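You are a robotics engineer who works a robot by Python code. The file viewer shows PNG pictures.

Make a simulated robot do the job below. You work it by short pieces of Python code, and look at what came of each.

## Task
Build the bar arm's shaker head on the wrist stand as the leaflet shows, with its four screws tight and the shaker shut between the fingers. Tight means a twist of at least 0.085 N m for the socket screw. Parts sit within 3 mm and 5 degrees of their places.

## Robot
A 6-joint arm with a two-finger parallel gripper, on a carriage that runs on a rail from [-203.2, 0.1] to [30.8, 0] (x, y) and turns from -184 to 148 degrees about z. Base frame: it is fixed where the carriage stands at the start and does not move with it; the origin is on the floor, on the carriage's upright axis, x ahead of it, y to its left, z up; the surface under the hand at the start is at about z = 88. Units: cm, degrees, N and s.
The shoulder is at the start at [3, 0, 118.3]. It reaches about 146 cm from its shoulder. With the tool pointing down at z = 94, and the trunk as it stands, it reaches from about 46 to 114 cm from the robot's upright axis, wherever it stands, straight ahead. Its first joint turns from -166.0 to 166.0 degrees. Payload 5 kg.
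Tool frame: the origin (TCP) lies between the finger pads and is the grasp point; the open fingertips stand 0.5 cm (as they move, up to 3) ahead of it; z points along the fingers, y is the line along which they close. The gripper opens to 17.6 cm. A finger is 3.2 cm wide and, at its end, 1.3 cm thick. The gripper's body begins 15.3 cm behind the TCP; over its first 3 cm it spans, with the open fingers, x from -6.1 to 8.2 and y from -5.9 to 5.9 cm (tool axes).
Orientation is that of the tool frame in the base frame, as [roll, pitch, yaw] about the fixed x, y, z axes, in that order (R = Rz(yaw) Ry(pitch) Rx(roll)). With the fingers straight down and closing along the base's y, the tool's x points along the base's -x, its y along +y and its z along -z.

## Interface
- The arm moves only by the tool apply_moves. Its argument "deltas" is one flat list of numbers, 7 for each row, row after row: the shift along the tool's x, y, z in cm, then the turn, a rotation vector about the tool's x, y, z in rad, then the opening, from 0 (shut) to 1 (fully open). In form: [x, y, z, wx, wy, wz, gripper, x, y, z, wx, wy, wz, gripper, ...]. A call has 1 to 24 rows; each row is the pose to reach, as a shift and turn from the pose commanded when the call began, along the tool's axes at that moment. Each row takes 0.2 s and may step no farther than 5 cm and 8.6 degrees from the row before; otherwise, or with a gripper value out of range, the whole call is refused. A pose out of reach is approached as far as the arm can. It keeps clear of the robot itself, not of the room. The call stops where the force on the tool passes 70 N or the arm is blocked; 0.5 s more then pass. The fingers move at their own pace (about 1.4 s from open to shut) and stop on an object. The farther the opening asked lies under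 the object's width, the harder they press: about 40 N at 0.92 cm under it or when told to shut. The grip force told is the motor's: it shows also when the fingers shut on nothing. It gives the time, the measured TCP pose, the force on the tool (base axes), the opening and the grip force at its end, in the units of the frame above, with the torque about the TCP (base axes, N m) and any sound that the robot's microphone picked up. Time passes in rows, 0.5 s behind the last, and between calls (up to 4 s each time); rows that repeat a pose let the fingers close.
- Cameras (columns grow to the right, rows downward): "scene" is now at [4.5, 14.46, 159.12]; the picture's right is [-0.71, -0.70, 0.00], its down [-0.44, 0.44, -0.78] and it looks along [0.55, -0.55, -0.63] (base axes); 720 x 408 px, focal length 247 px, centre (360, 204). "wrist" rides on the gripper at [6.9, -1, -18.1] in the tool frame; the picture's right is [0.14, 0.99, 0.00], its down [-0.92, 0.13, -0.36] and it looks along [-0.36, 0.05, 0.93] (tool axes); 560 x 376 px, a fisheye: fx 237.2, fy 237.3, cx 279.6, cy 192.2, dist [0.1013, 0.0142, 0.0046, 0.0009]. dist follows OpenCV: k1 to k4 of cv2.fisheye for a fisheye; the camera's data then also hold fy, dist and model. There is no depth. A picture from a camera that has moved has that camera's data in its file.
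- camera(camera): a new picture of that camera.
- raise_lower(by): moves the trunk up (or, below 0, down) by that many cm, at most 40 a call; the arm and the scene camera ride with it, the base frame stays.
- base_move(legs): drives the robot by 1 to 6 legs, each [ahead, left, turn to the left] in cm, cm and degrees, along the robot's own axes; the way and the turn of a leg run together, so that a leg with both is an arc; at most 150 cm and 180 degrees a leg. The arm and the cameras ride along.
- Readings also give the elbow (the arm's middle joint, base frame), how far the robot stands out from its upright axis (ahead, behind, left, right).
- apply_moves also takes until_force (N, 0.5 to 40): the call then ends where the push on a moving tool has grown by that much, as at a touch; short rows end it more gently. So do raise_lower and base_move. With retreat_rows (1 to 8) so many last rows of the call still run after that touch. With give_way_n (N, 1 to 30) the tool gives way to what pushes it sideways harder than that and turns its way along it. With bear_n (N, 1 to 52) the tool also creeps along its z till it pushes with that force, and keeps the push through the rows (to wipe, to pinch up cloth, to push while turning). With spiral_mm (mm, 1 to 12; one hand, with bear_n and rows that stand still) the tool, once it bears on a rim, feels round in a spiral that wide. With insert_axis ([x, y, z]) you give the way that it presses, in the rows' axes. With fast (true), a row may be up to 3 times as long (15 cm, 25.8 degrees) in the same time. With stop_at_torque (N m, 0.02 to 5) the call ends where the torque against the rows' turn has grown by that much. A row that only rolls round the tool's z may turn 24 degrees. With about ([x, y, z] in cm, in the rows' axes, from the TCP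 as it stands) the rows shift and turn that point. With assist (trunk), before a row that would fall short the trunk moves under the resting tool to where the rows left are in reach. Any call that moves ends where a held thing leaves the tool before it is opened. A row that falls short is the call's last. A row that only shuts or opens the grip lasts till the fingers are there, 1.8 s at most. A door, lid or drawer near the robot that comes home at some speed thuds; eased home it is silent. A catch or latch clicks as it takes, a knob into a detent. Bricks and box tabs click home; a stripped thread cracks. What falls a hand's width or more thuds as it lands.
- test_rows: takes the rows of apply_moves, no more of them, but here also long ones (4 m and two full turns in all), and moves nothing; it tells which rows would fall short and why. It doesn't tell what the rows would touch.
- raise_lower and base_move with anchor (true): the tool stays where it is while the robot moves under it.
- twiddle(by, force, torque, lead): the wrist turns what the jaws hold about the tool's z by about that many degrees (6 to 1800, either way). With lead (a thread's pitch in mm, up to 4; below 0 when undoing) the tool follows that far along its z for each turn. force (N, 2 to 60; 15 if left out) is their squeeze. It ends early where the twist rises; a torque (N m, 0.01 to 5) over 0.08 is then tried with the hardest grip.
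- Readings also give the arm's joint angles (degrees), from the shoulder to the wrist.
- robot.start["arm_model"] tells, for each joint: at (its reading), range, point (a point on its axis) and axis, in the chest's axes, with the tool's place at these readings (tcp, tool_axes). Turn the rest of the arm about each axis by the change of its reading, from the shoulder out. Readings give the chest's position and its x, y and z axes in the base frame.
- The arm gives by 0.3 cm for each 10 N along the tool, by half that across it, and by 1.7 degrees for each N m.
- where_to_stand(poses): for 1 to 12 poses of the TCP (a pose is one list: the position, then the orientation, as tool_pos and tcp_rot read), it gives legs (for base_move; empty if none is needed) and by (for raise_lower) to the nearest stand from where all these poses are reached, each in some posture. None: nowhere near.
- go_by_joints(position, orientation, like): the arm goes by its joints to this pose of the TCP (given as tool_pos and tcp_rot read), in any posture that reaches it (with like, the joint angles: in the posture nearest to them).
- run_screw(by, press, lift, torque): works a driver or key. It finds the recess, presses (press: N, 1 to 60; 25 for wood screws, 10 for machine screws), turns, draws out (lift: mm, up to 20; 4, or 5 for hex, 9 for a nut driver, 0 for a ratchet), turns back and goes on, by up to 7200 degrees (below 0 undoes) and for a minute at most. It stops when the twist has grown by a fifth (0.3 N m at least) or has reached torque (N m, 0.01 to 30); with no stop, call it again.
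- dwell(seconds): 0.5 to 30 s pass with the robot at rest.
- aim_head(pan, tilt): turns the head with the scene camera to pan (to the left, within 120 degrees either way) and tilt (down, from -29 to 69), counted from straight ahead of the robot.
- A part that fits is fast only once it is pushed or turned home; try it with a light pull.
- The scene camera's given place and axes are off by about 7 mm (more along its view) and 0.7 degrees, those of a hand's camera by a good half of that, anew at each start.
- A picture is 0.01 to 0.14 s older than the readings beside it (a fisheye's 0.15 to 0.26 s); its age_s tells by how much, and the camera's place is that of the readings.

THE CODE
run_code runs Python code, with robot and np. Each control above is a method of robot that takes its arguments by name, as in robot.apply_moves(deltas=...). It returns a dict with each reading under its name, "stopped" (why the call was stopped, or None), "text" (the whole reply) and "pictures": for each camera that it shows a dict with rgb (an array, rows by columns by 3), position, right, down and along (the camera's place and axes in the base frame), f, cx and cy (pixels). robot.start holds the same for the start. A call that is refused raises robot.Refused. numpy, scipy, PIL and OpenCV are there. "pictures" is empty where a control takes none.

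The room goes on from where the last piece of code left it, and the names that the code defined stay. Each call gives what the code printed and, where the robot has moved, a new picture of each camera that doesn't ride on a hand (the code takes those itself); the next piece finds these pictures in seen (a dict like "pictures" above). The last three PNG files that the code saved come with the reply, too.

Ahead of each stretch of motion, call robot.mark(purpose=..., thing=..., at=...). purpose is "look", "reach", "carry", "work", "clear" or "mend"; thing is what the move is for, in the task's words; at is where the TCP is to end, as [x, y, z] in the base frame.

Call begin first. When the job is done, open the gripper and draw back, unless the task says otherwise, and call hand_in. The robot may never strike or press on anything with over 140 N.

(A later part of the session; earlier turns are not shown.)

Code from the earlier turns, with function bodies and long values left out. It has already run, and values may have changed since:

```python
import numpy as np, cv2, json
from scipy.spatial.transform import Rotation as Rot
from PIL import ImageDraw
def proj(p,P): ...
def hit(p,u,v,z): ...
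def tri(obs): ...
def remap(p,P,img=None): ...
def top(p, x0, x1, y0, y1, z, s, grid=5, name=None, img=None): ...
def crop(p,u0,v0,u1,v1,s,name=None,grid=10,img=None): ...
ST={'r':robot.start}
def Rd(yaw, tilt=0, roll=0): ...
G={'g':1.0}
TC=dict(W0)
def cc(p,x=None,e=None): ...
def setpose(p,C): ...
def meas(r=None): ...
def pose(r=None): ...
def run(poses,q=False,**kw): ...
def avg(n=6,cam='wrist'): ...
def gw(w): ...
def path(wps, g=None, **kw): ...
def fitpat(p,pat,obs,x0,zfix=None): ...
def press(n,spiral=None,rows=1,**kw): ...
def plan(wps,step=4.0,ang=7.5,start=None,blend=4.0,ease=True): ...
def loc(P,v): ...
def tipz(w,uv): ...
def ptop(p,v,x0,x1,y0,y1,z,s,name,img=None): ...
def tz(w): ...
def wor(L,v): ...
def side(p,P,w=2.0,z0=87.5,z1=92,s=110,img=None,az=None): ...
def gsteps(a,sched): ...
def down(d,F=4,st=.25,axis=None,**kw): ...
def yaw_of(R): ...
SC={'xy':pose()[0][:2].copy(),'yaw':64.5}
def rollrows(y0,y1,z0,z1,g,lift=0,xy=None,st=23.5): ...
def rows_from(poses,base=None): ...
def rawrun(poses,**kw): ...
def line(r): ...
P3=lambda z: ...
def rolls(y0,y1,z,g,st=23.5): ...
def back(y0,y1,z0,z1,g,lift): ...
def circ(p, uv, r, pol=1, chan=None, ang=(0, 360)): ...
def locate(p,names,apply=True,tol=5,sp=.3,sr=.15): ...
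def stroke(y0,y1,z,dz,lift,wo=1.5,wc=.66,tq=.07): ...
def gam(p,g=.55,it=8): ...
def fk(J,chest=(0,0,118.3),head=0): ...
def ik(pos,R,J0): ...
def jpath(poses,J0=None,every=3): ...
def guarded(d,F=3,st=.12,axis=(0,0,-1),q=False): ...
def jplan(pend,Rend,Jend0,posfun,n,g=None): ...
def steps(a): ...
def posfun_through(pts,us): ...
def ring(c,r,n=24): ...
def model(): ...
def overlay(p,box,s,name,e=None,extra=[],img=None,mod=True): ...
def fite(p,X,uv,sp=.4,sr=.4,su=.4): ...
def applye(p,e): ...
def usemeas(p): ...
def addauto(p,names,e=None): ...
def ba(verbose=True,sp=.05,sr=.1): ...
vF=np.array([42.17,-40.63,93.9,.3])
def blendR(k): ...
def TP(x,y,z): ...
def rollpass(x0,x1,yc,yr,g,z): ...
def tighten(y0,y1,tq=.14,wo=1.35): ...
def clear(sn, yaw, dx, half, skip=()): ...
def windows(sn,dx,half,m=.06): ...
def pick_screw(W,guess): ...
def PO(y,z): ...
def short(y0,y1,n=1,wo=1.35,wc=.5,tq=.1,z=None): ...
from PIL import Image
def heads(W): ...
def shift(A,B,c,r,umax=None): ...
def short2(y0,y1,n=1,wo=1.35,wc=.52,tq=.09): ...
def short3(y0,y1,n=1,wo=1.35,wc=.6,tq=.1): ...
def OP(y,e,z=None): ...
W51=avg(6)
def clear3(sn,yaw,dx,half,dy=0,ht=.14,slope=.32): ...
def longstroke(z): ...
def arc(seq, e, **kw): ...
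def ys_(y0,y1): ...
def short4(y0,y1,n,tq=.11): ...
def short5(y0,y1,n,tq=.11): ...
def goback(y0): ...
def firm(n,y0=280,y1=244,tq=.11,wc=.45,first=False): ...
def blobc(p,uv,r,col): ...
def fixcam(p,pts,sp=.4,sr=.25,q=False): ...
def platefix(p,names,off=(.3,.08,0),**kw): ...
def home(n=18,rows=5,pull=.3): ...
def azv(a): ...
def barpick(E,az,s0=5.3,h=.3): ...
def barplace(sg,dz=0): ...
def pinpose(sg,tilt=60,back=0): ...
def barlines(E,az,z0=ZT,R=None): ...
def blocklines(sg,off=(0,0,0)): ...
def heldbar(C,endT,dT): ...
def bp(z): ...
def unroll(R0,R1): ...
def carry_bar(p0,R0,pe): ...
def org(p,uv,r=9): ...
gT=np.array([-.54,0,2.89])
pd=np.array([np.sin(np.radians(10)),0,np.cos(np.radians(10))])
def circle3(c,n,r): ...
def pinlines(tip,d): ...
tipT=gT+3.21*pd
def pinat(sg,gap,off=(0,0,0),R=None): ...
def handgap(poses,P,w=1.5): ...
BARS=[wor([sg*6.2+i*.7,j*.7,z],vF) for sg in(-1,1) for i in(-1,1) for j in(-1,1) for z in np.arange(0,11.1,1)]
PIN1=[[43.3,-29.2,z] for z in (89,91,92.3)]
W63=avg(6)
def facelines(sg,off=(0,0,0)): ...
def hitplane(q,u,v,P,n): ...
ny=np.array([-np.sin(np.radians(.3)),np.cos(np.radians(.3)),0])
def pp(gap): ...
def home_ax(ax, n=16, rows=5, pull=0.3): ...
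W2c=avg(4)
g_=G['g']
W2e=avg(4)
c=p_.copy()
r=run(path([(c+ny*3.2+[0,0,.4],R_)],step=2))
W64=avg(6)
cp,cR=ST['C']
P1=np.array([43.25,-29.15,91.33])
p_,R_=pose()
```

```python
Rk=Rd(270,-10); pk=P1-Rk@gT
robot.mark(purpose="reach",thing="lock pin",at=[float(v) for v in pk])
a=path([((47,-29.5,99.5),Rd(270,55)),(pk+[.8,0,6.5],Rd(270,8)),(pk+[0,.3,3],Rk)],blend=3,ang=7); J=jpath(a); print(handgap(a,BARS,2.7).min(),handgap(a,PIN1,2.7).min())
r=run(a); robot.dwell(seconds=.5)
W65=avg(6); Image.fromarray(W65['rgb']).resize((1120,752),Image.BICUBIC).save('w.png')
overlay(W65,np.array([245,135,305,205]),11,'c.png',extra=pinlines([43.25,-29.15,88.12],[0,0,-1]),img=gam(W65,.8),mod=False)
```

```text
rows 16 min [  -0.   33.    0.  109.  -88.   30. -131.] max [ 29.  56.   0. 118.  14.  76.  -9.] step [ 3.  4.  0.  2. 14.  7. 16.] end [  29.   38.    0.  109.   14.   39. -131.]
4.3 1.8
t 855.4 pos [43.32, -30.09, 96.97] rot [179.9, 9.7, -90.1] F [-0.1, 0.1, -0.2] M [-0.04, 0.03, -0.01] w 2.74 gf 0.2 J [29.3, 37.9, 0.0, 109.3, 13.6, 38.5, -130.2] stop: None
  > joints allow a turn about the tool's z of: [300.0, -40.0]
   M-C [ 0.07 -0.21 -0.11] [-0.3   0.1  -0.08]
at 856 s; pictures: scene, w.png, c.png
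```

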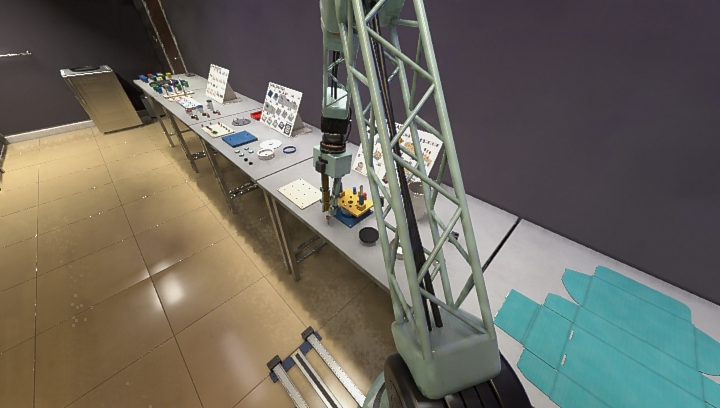

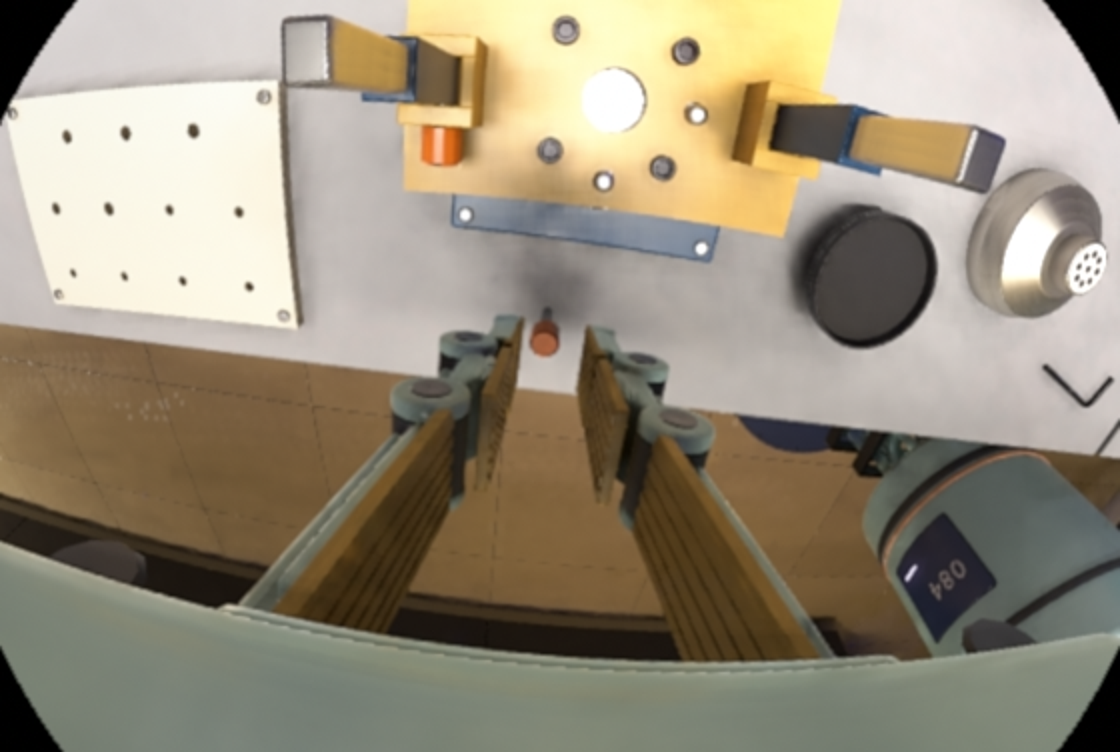

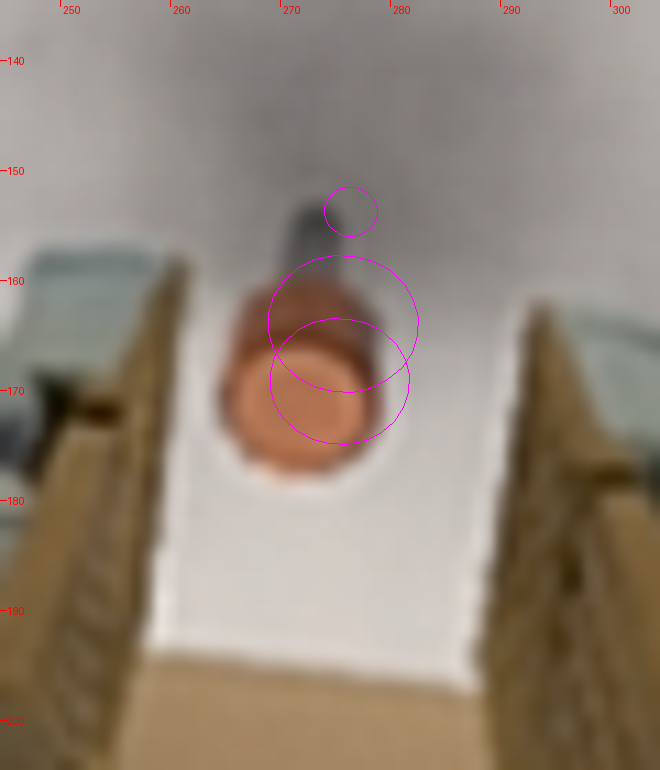

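```python
X=hit(cc(W65),271.9,170.8,92.3); print(X)
pk=np.r_[X[:2],91.33+.13]-Rk@(gT+[0,-.03,0])
r=run(path([(pk+[0,0,1.4],Rk),(pk,Rk)],step=1.8,blend=.6))
W=avg(4); overlay(W,np.array([245,150,305,210]),11,'c.png',extra=pinlines(pk+Rk@(gT+3.21*pd+[0,-.03,0]),[0,0,-1]),img=gam(W,.8),mod=False)
print(blobc(W,(274,183),13,(1,0,-1)))
```

```text
[ 43.58107518 -28.97909924  92.3       ]
t 856.9 pos [43.6, -30.17, 94.12] rot [179.8, 9.7, -90.1] F [-0.3, 0.6, 0.0] M [0.02, 0.0, 0.0] w 2.74 gf 0.1 J [29.3, 40.1, 0.0, 109.3, 14.2, 36.3, -131.1] stop: None
  > joints allow a turn about the tool's z of: [300.0, -40.0]
   M-C [ 0.05 -0.16 -0.09] [-0.3   0.2  -0.07]
[274.03881519 185.21873841]
at 857 s; pictures: scene, c.png
```

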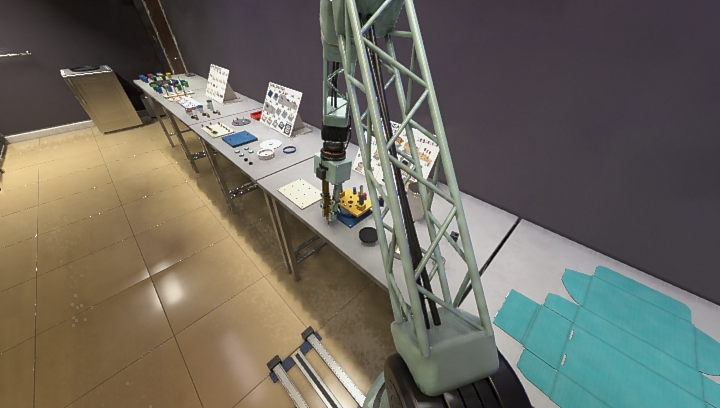

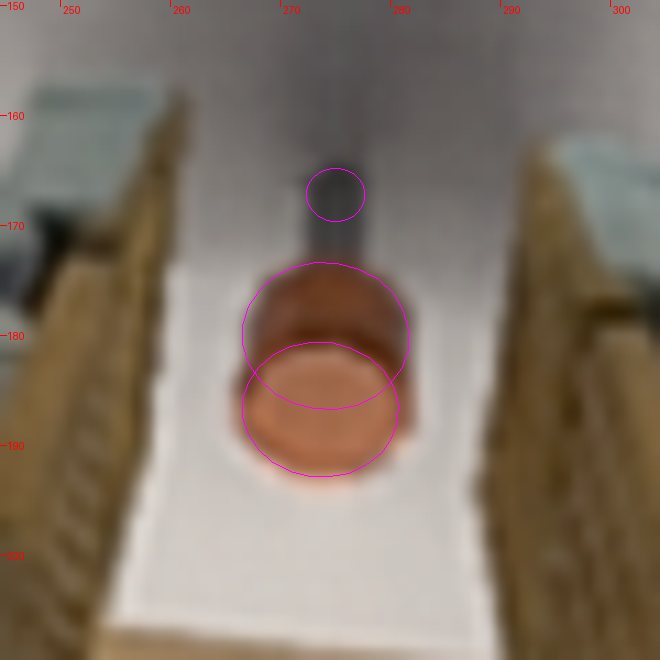

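```python
r=rawrun([(pk,Rk,gw(.55))]); line(r)
robot.mark(purpose="carry",thing="lock pin",at=[36.0,-36.1,96.2])
Ri2=Rd(270.1,79.7)
hv=pinat(-1,1.2,(0,0,.15),Ri2)
a=path([(pk+[0,0,2.5],Rk),((41,-29,99),Rd(270,20)),((37.2,-29.7,98.2),Rd(270,60)),(hv,Ri2)],blend=2,ang=7); J=jpath(a); print(handgap(a,BARS).min(),[tuple(float(v) for v in np.round(x+R@tipT,1)) for x,R,_ in a[::2]])
r=run(a); robot.dwell(seconds=.5)
W66=avg(6); Image.fromarray(W66['rgb']).resize((1120,752),Image.BICUBIC).save('w.png')
p_,R_=pose()
overlay(W66,np.array([250,135,300,205]),12,'c.png',extra=facelines(-1)+pinlines(p_+R_@(tipT+[0,-.03,0]),R_@pd),img=gam(W66,.7),mod=False)
crop(W66,255,145,295,195,18,'c2.png',img=gam(W66,.6,20),grid=5)
```

```text
t 857.7 pos [43.6, -30.18, 94.12] yaw -90.1 F [-0.6, -0.4, -0.8] M [-0.01, 0.01, 0.04] w 1.5 gf 33.1  ['mean force: [-0.13, 0.04, 0.11]']
rows 17 min [  -1.   33.    0.  109.  -91.   27. -131.] max [ 29.  57.   0. 131.  14.  80.   7.] step [ 3.  4.  0.  3. 16.  7. 18.] end [ -1.  57.   0. 130. -91.  80.   7.]
4.3 [(43.5, -29.0, 90.1), (42.5, -29.8, 91.6), (41.4, -30.8, 92.8), (40.2, -32.1, 93.5), (38.9, -33.4, 94.1), (37.7, -34.6, 94.8), (36.7, -36.3, 95.2), (36.0, -37.8, 95.2), (36.0, -38.0, 95.3)]
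t 861.4 pos [36.01, -32.15, 96.31] rot [179.2, -80.2, -89.0] F [1.1, 0.6, -0.5] M [-0.02, -0.01, -0.01] w 1.5 gf 33.0 J [-0.7, 57.8, 0.0, 129.3, -90.8, 80.2, 7.1] stop: None
  > joints allow a turn about the tool's z of: [160.0, -180.0]
   M-C [ 0.06 -0.14 -0.  ] [-0.5   0.13  0.11]
at 862 s; pictures: scene, w.png, c.png, c2.png
```

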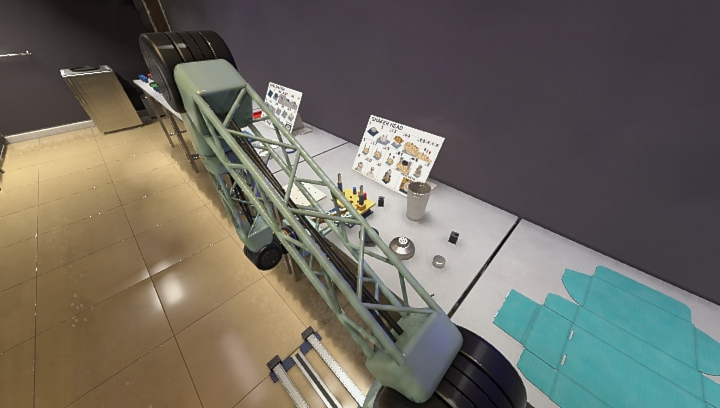

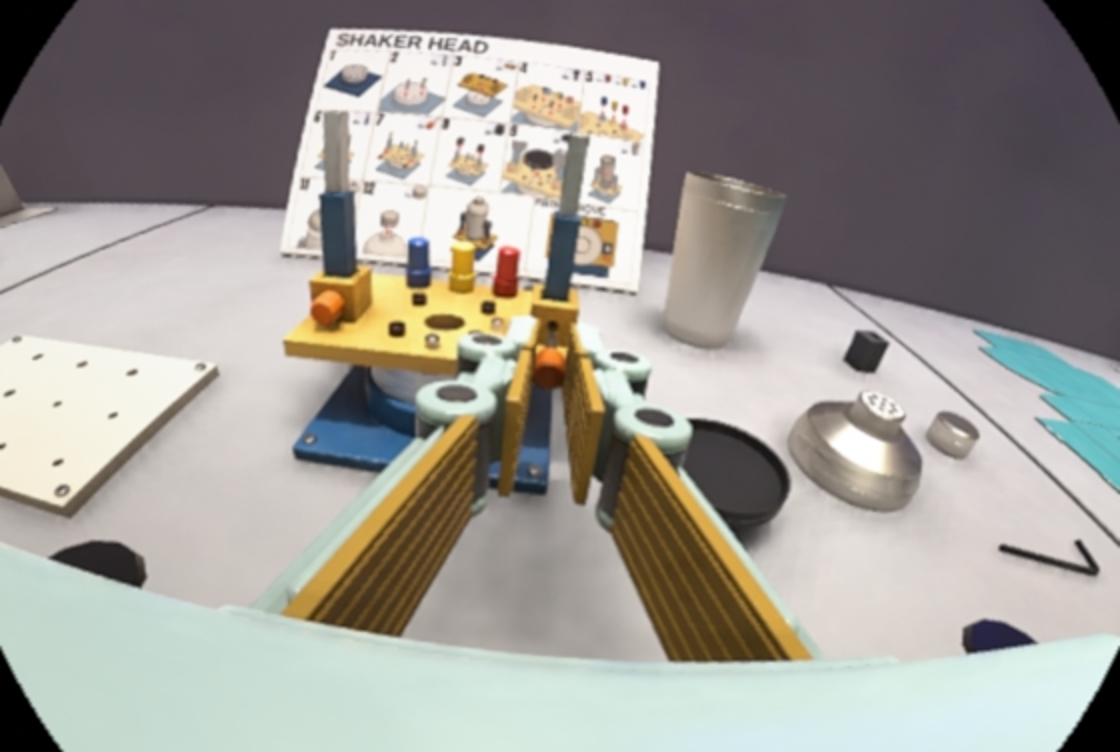

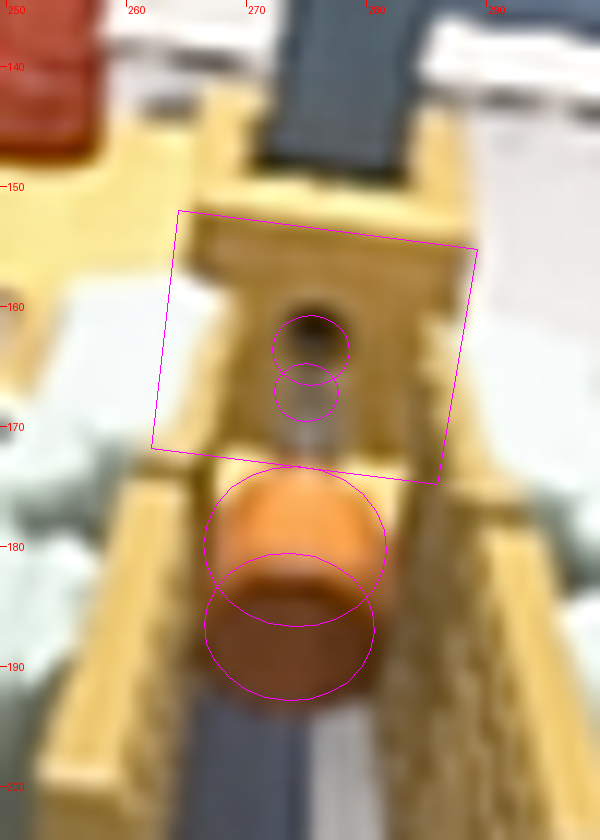

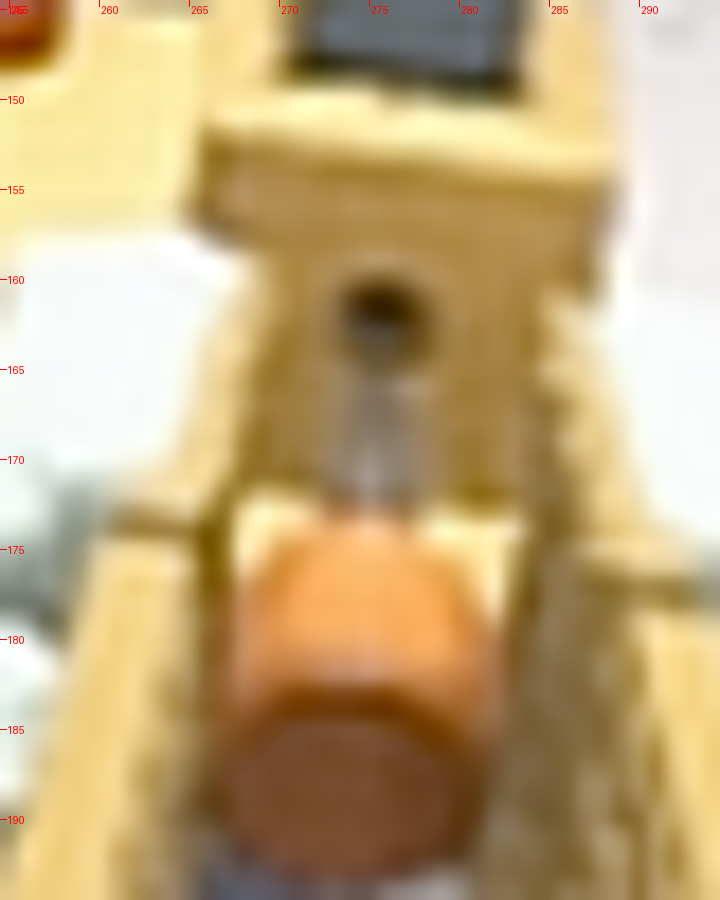

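```python
F0=wor([-6.2,1.5,1.2],vF)+[0,.15,0]
Hp=hitplane(cc(W66),275.7,162.5,F0,ny); print(Hp,F0)
tT=tipT+[0,-.02,0]
r=run(path([(pp(.7),Ri2),(pp(.35),Ri2)],step=1,blend=.3))
robot.mark(purpose="work",thing="lock pin",at=[36.0,-36.1,96.2])
r=guarded(3.7,F=8,st=.25,axis=-ny)
print('tip depth',(Hp-(pose()[0]+Ri2@tT))@ny)
W=avg(4); crop(W,255,145,295,195,18,'c2.png',img=gam(W,.6,20),grid=5)
```

```text
[ 35.96185218 -39.01248552  95.32064525] [ 35.96223104 -39.01248354  95.1       ]
t 863.1 pos [35.96, -32.88, 96.24] rot [179.2, -80.1, -89.1] F [-0.7, 0.6, -0.3] M [0.0, 0.0, 0.03] w 1.5 gf 32.2 J [0.0, 57.7, 0.0, 129.4, -91.5, 80.2, 7.0] stop: None
  > joints allow a turn about the tool's z of: [160.0, -180.0]
   M-C [ 0.03 -0.17 -0.15] [-0.4   0.14  0.01]
t 866.6 pos [35.93, -36.18, 96.25] yaw -89.1 F [-0.7, 1.1, 0.6] M [0.0, 0.0, 0.02] w 1.5 gf 33.1 stopped in row 15: the force on the tool changed by as much as was asked; the commanded pose now lies on the row's line, as far along as the tool got []
   C [ 35.95 -36.01  96.39]
tip depth 2.949797685501565
at 867 s; pictures: scene, c2.png
```

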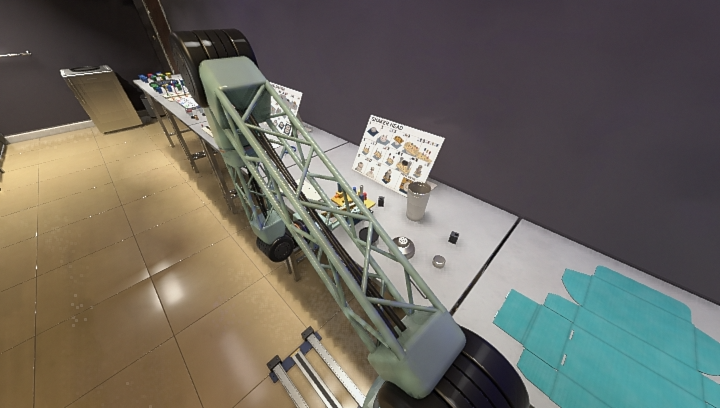

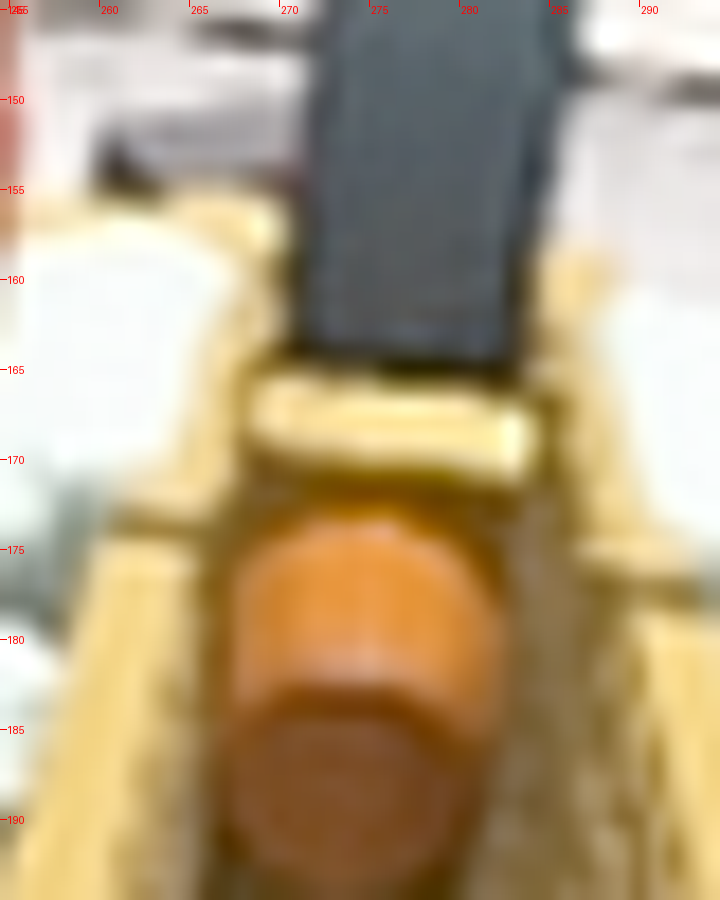

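```python
robot.mark(purpose="clear",thing="lock pin",at=[36,-32,97])
p_,R_=pose(); r=rawrun([(p_,R_,gw(2.7))]); line(r)
C1=np.array([36.44,-54.3]); Rq=Rd(124.4); hq=np.r_[C1,97.5]+Rq@[-.3,0,0]
robot.mark(purpose="reach",thing="pad",at=[36.4,-54.3,92.7])
a0=path([(p_+[0,3,.6],R_)],ease=False,step=3)
p1=a0[-1][0]; ST_save=ST['C']; ST['C']=(p1,R_)
pf=posfun_through([p1,np.array([33,-31.5,104]),np.array([29.5,-40,109]),np.array([32,-50,106]),hq+[-.3,.4,2.5],hq],[0,.25,.55,.78,.93,1])
a1=jplan(hq,Rq,[43,45,0,95,0,40,13],pf,24); ST['C']=ST_save
a=gsteps(a0+a1,[(6,4.2)]); steps(a); J=jpath(a)
TIN=[[20+4.6*np.cos(t),-58+4.6*np.sin(t),102.5] for t in np.linspace(0,6.28,16)]
print(handgap(a,BARS,4.2)); print(handgap(a,TIN,4.2).min())
```

```text
t 867.5 pos [35.93, -36.18, 96.25] yaw -89.0 F [-0.2, 0.2, 0.2] M [0.0, 0.03, 0.0] w 2.62 gf 0.1  ['mean force: [0.39, 0.28, 0.36]']
[  0.  57.   0. 130. -92.  80.   7.] [ 44.  41.   0. 101.   0.  39.  12.]
max step 3.12 7.58
rows 27 min [ -0.  37.   0.  94. -94.  39.  -4.] max [ 44.  57.   0. 130.   0.  80.  12.] step [3. 2. 0. 3. 7. 7. 3.] end [ 44.  41.   0. 101.   0.  39.  12.]
[1.4 2.9 3.6 3.9 4.1 4.  4.  3.8 4.  4.1 3.6 2.8 3.1 4.3 4.7 4.4 3.2 2.  3.1 4.3 4.8 6.  7.4 8.2 7.9 7.6 7.6]
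5.3
at 867 s; pictures: scene
```

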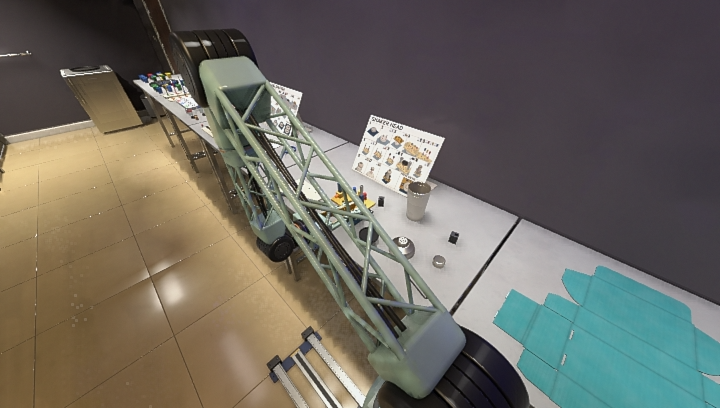

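```python
ST['C']=(p1,R_)
pf=posfun_through([p1,np.array([33,-31.3,105]),np.array([29.3,-40,110.5]),np.array([31.5,-50.5,107]),hq+[-.3,.4,2.5],hq],[0,.25,.55,.78,.93,1])
a1=jplan(hq,Rq,[43,45,0,95,0,40,13],pf,23); ST['C']=ST_save
a=gsteps(a0+a1,[(6,4.2)]); steps(a); print(handgap(a,BARS,4.2).min(),handgap(a[3:],BARS,4.2).min(),handgap(a,TIN,4.2).min())
r=run(a); robot.dwell(seconds=.5)
W67=avg(6); Image.fromarray(W67['rgb']).resize((1120,752),Image.BICUBIC).save('w.png')
top(cc(W67),33,40,-58,-51,91.55,120,grid=.5,name='c.png',img=gam(W67,.6))
```

```text
[  0.  57.   0. 130. -92.  80.   7.] [ 44.  41.   0. 101.   0.  39.  12.]
max step 3.55 7.96
1.4 3.5 4.9
t 873.3 pos [36.6, -54.83, 97.52] rot [-179.4, 0.5, 124.3] F [-0.8, -0.4, 0.3] M [0.02, -0.03, -0.02] w 4.16 gf 0.1 J [43.7, 40.6, 0.0, 100.7, -1.1, 38.4, 12.8] stop: None
  > joints allow a turn about the tool's z of: [160.0, -180.0]
   M-C [-0.01 -0.28  0.02] [-0.75  0.21 -0.1 ]
at 874 s; pictures: scene, w.png, c.png
```

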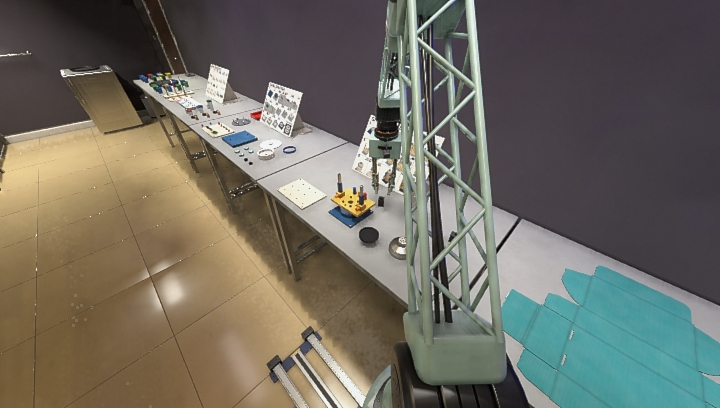

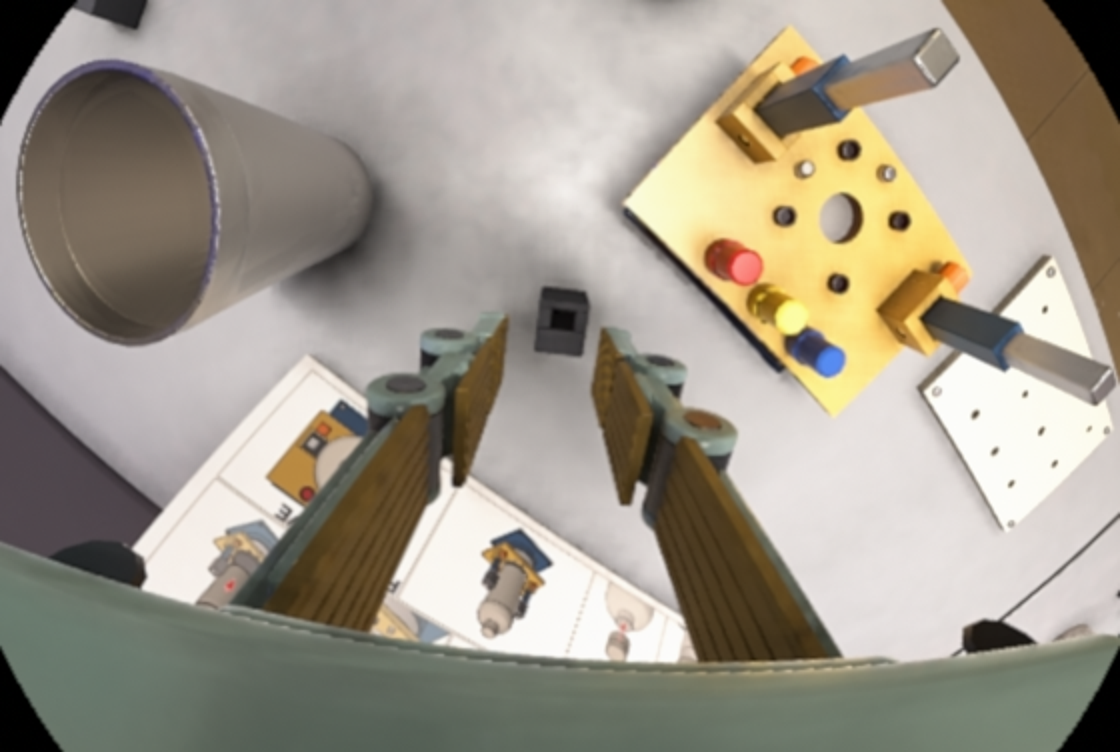

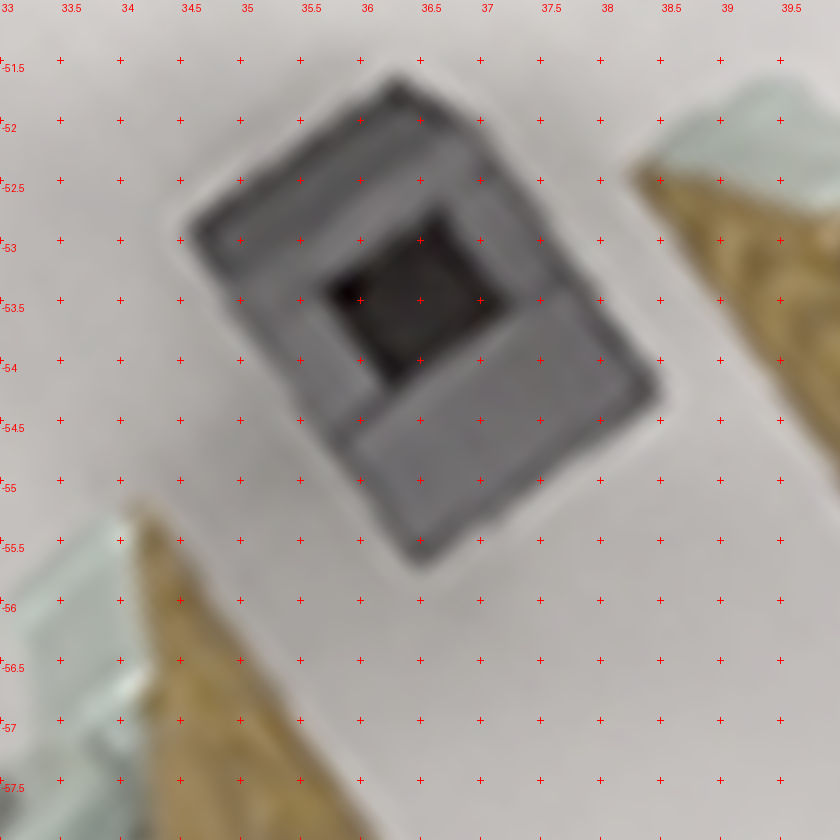

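```python
uvh=proj(cc(W67),np.array([36.47,-53.48,91.55]))
cp,cR=ST['C']; ST['C']=(cp+[0,-.25,0],Rot.from_rotvec(np.radians([-.6,.17,-.05])).as_matrix()@cR); setpose(W67,pose())
X=hit(cc(W67),*uvh,91.55); print(X)
Rq=Rd(125.6); pq=np.r_[X[:2],92.7]-Rq@[0,-.03,0]
r=run(path([(pq+[0,0,2.3],Rq),(pq,Rq)],step=2.2,blend=1))
W=avg(4); 
def tooltop(p,z,name,h=3,s=120,g_=.6):
    q=cc(TC); U,V=np.meshgrid(-h+(np.arange(2*h*s)+.5)/s,h-(np.arange(2*h*s)+.5)/s)
    im=Image.fromarray(remap(q,np.stack([V,U,np.full_like(U,z)],-1),gam(p,g_))); d=ImageDraw.Draw(im)
    for a_ in np.arange(-h+.5,h,.5):
        d.text(((a_+h)*s-6,2),'%g'%a_,fill=(255,0,0)); d.text((2,(h-a_)*s-5),'%g'%a_,fill=(255,0,0))
        for b_ in np.arange(-h+.5,h,.5): d.ellipse([(a_+h)*s-1,(h-b_)*s-1,(a_+h)*s+1,(h-b_)*s+1],fill=(255,0,0) if a_*b_==0 else (0,160,255))
    if name: im.save(name)
    return im
tooltop(W,92.7-91.55,'c.png')
```

```text
[ 36.44549305 -53.79188371  91.55      ]
t 875.3 pos [36.44, -53.77, 92.63] rot [179.9, -0.2, 125.7] F [0.4, -0.4, 0.4] M [-0.02, -0.02, 0.02] w 4.16 gf 0.1 J [43.5, 43.4, 0.0, 102.4, 0.1, 34.2, 10.7] stop: None
  > joints allow a turn about the tool's z of: [160.0, -180.0]
   M-C [-0.03  0.   -0.07] [0.22 0.04 0.1 ]
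at 875 s; pictures: scene, c.png
```

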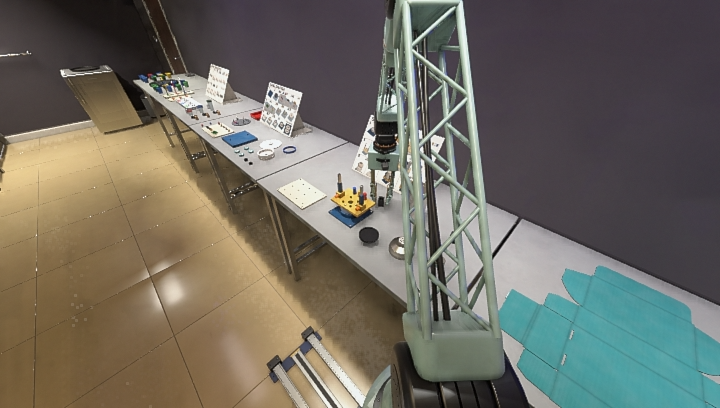

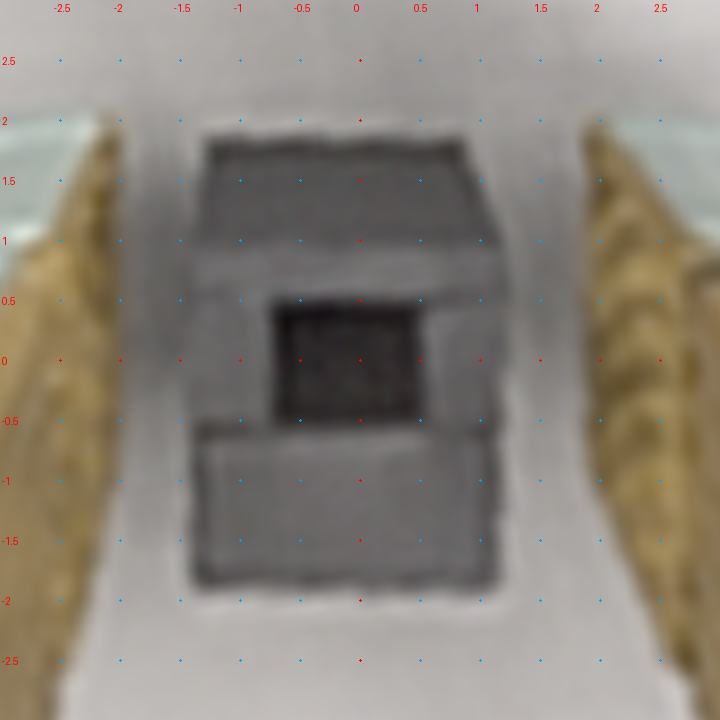

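```python
pq=pq+Rq@[0,-.06,0]
r=rawrun([(pq,Rq,gw(3.3)),(pq,Rq,gw(1.85))]); line(r)
Wg=avg(4)
Tm=wor([-6.2,0,11],vF); R180=Rd(180.3); hv=np.r_[Tm[:2]+[1.4,0],110.8]
robot.mark(purpose="carry",thing="pad",at=[36.0,-40.66,105.5])
a=path([(pq+[0,0,5],Rq),((37,-49,110),Rd(158)),(hv+[0,-2.5,.8],Rd(177)),(hv,R180)],blend=4)
PADP=lambda x,R:[x+R@[i,j,4.55] for i in(-1.9,1) for j in(-1.3,1.3)]
print([round(min(np.linalg.norm(np.array(BARS)-c,axis=1).min() for c in PADP(x,R)),1) for x,R,_ in a])
r=run(a); robot.dwell(seconds=.5)
W68=avg(6); Image.fromarray(W68['rgb']).resize((1120,752),Image.BICUBIC).save('w.png')
Image.fromarray(np.hstack([np.array(tooltop(Wg,1.1,None,3,100)),np.array(tooltop(W68,r['tool_pos'][2]-104.9,None,3,100))])).save('c.png')
```

```text
t 876.4 pos [36.45, -53.78, 92.63] yaw 125.7 F [0.2, -0.4, 0.9] M [0.0, 0.0, 0.01] w 2.6 gf 27.6  []
[np.float64(11.5), np.float64(10.6), np.float64(9.6), np.float64(8.5), np.float64(7.5), np.float64(6.3), np.float64(4.8), np.float64(3.0), np.float64(2.1), np.float64(1.6), np.float64(1.5), np.float64(1.5)]
t 879.2 pos [37.29, -40.63, 110.91] rot [179.5, 0.3, -179.5] F [-0.1, 0.1, -0.3] M [-0.01, -0.05, 0.0] w 2.6 gf 26.8 J [35.5, 27.3, 0.0, 107.3, 0.7, 45.5, -36.5] stop: None
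  > joints allow a turn about the tool's z of: [200.0, -130.0]
   M-C [-0.08  0.03  0.11] [ 0.5 -0.3  0.2]
at 880 s; pictures: scene, w.png, c.png
```

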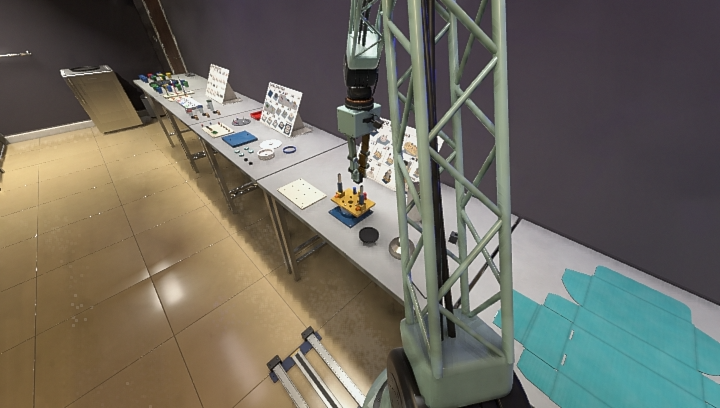

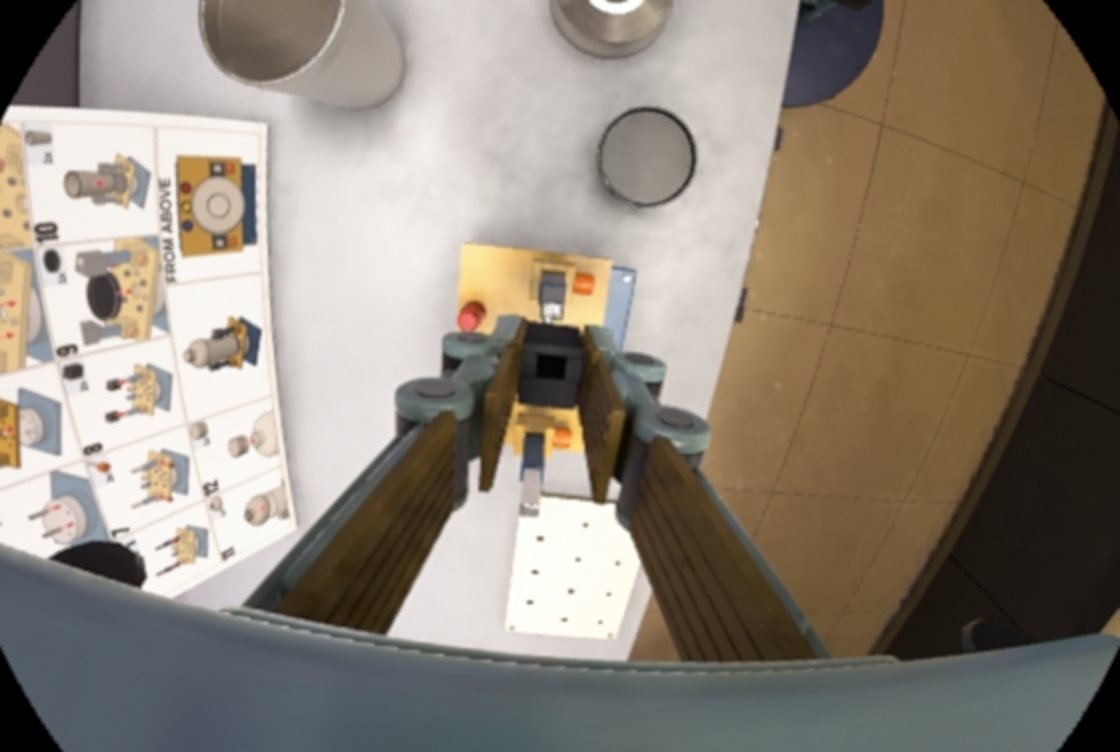

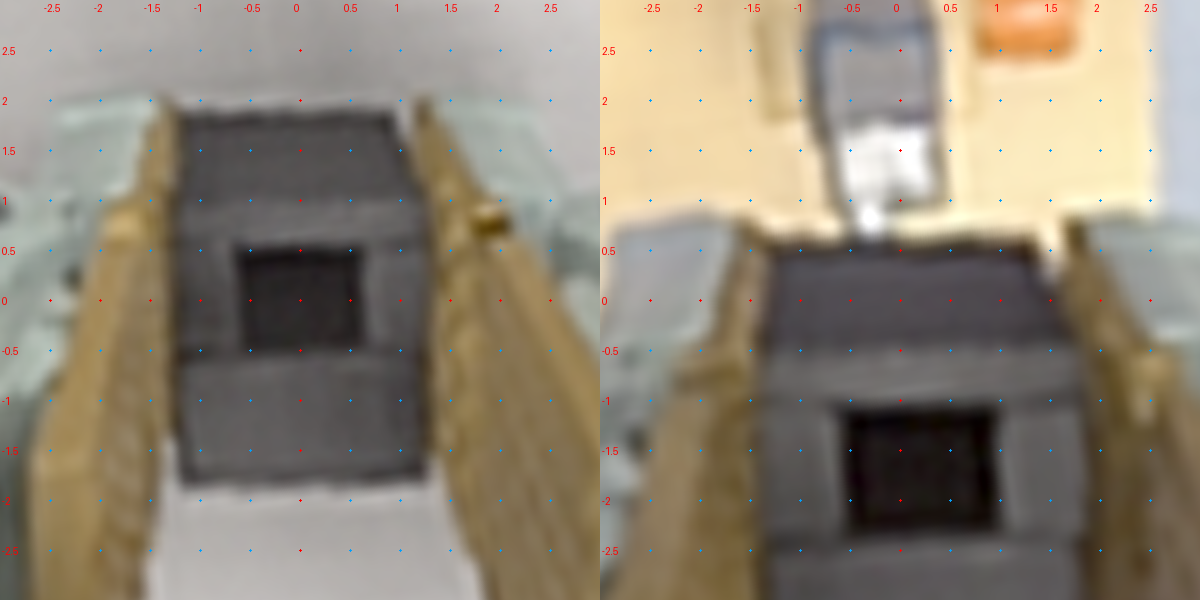

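```python
cp,cR=ST['C']; ST['C']=(cp+[-.05,0,.08],Rot.from_rotvec(np.radians([.4,-.22,.15])).as_matrix()@cR); p_,R_=pose()
T=p_+R_@[1.34,-.15,6.0]; print(T)
SC['xy']=(T-R180@[.02,-.01,0])[:2]
r=run(path([(P3(110.3),R180),(P3(109.8),R180)],step=1.5,blend=.4))
r=guarded(4.7,F=4,st=.25)
print('pad bottom',r['tool_pos'][2]-4.52)
W=avg(4); tooltop(W,1.1,'c.png')
```

```text
[ 36.00429962 -40.7810432  104.87394076]
t 880.9 pos [35.97, -40.76, 109.76] rot [179.9, -0.2, -179.4] F [-0.4, 0.1, -1.0] M [0.04, 0.02, 0.01] w 2.6 gf 27.2 J [35.9, 27.2, 0.0, 109.1, -0.1, 43.9, -36.4] stop: None
  > joints allow a turn about the tool's z of: [200.0, -130.0]
   M-C [-0.05  0.01 -0.04] [0.1 0.2 0.3]
t 885.1 pos [35.99, -40.73, 105.64] yaw -179.4 F [0.3, -0.1, 0.3] M [-0.02, -0.03, -0.02] w 2.6 gf 27.4 stopped in row 19: the force on the tool changed by as much as was asked; the commanded pose now lies on the row's line, as far along as the tool got []
   C [ 36.02 -40.77 105.68]
pad bottom 101.12
at 885 s; pictures: scene, c.png
```

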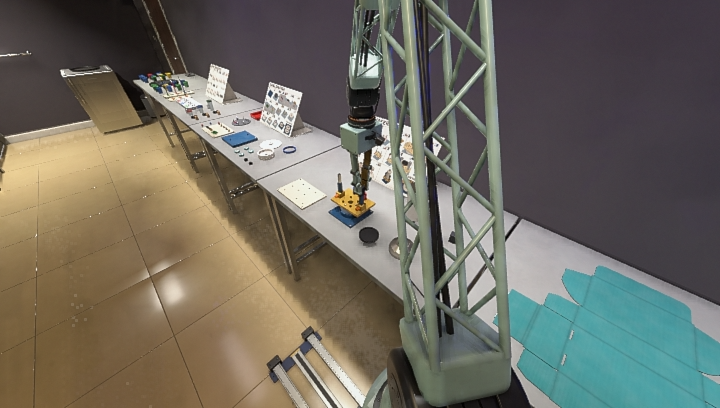

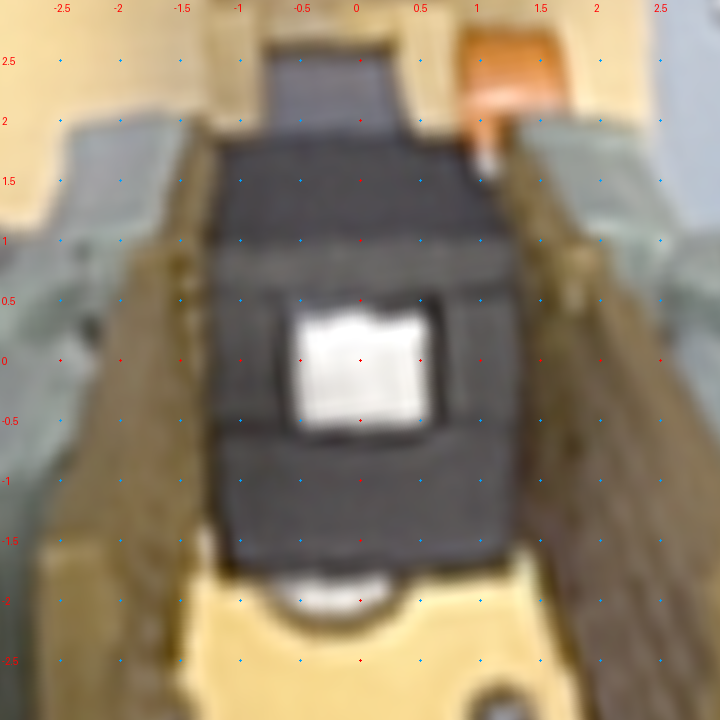

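```python
robot.mark(purpose="work",thing="pad",at=[36.0,-40.7,105.5])
p_,R_=pose(); g_=G['g']; m0=meas()[0]
r=rawrun([(p_,R_,g_)]*5,bear_n=16); line(r)
W2f=avg(4); tooltop(W2f,1.1,'c.png'); print(shift(W,W2f,(274.5,184),7))
```

```text
t 886.2 pos [36.0, -40.72, 105.62] yaw -179.6 F [0.6, 0.8, 15.9] M [0.19, 0.07, 0.01] w 2.6 gf 27.5  ['mean force: [-0.43, 0.95, 13.36]']
[-0.13  0.13]
at 886 s; pictures: scene, c.png
```

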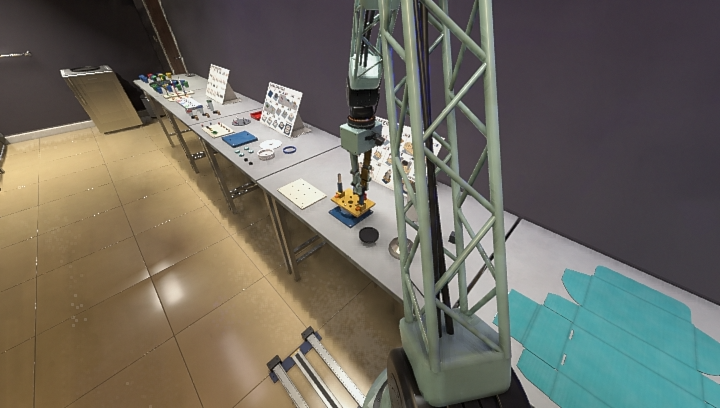

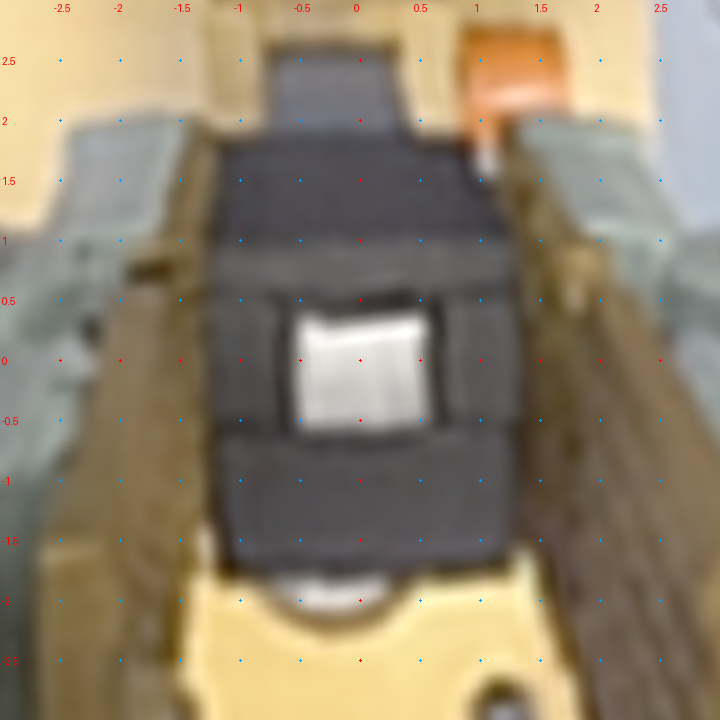

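```python
Xp,res=tri([(cc(W51),517,217.5),(cc(W66),435.5,168.5),(cc(W63),478,178)]); print(Xp,res)
ims=[np.array(top(cc(w),Xp[0]-4,Xp[0]+4,Xp[1]-4,Xp[1]+4,91.55,50,grid=1,img=gam(w,.45))) for w in (W51,W66,W63)]
Image.fromarray(np.hstack(ims)).save('c.png')
for n in ('W2','W15','W24','W29','W31','W37'):
    w=globals()[n]; print(n,np.round(proj(cc(w),Xp)),np.round(w['position'],1))
```

```text
[  1.87016265 -56.82501349  91.23998555] [array([-0.7, -0.7]), array([0.8, 0.3]), array([-0.1, -0.8])]
W2 [553. 143.] [ 56.1 -52.9 124. ]
W15 [ 41. 223.] [ 37.9 -35.7 117.7]
W24 [-19.  31.] [ 40.6 -39.3 116.7]
W29 [ 476. -162.] [ 39.8 -48.1 114.8]
W31 [336. 379.] [ 51.3 -42.4 115. ]
W37 [379. 150.] [ 55.3 -20.9 107.2]
at 886 s; pictures: c.png
```

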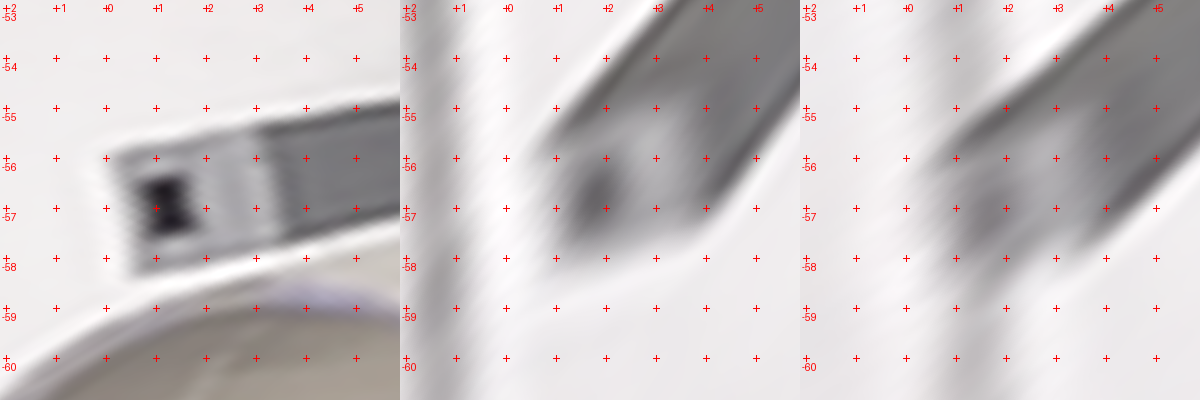

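```python
robot.mark(purpose="clear",thing="pad",at=[36,-40.7,109.5])
ST['C']=(p_+[0,0,-.7],R_)
r=rawrun([(p_+[0,0,-.2],R_,g_),(p_,R_,g_),(p_,R_,gw(4.2))]); line(r)
Rq=Rd(191); hq=np.array([1.5,-56.9,97.5])+Rq@[-.3,0,0]
robot.mark(purpose="reach",thing="pad",at=[1.5,-56.9,92.7])
a=path([(p_+[0,0,4.3],R_),((22,-47,110),Rd(185)),((5,-55,104),Rq),(hq+[0,0,2],Rq),(hq,Rq)],blend=3)
print(handgap(a,TIN,4.2).min()); J=jpath(a)
r=run(a); robot.dwell(seconds=.5)
W69=avg(6); Image.fromarray(W69['rgb']).resize((1120,752),Image.BICUBIC).save('w.png')
top(cc(W69),-1.5,5.5,-60.5,-53.5,91.55,120,grid=.5,name='c.png',img=gam(W69,.6))
```

```text
t 887.1 pos [36.01, -40.71, 105.63] yaw -179.6 F [0.7, 0.6, 0.3] M [-0.03, -0.03, 0.01] w 4.23 gf 0.0  []
1.9
rows 15 min [ 36.  23.   0. 110.   0.  25. -80.] max [ 69.  31.   0. 125.   0.  43. -36.] step [3. 2. 0. 2. 0. 3. 5.] end [ 69.  31.   0. 125.   0.  25. -80.]
t 890.3 pos [1.88, -56.84, 97.77] rot [-179.8, -0.1, -169.1] F [0.3, -0.6, 0.2] M [0.02, -0.01, -0.01] w 4.23 gf 0.1 J [68.7, 30.7, 0.0, 124.5, -0.4, 24.6, -79.3] stop: None
  > joints allow a turn about the tool's z of: [250.0, -90.0]
   M-C [0.09 0.   0.27] [-0.22  0.06 -0.1 ]
at 891 s; pictures: scene, w.png, c.png
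```

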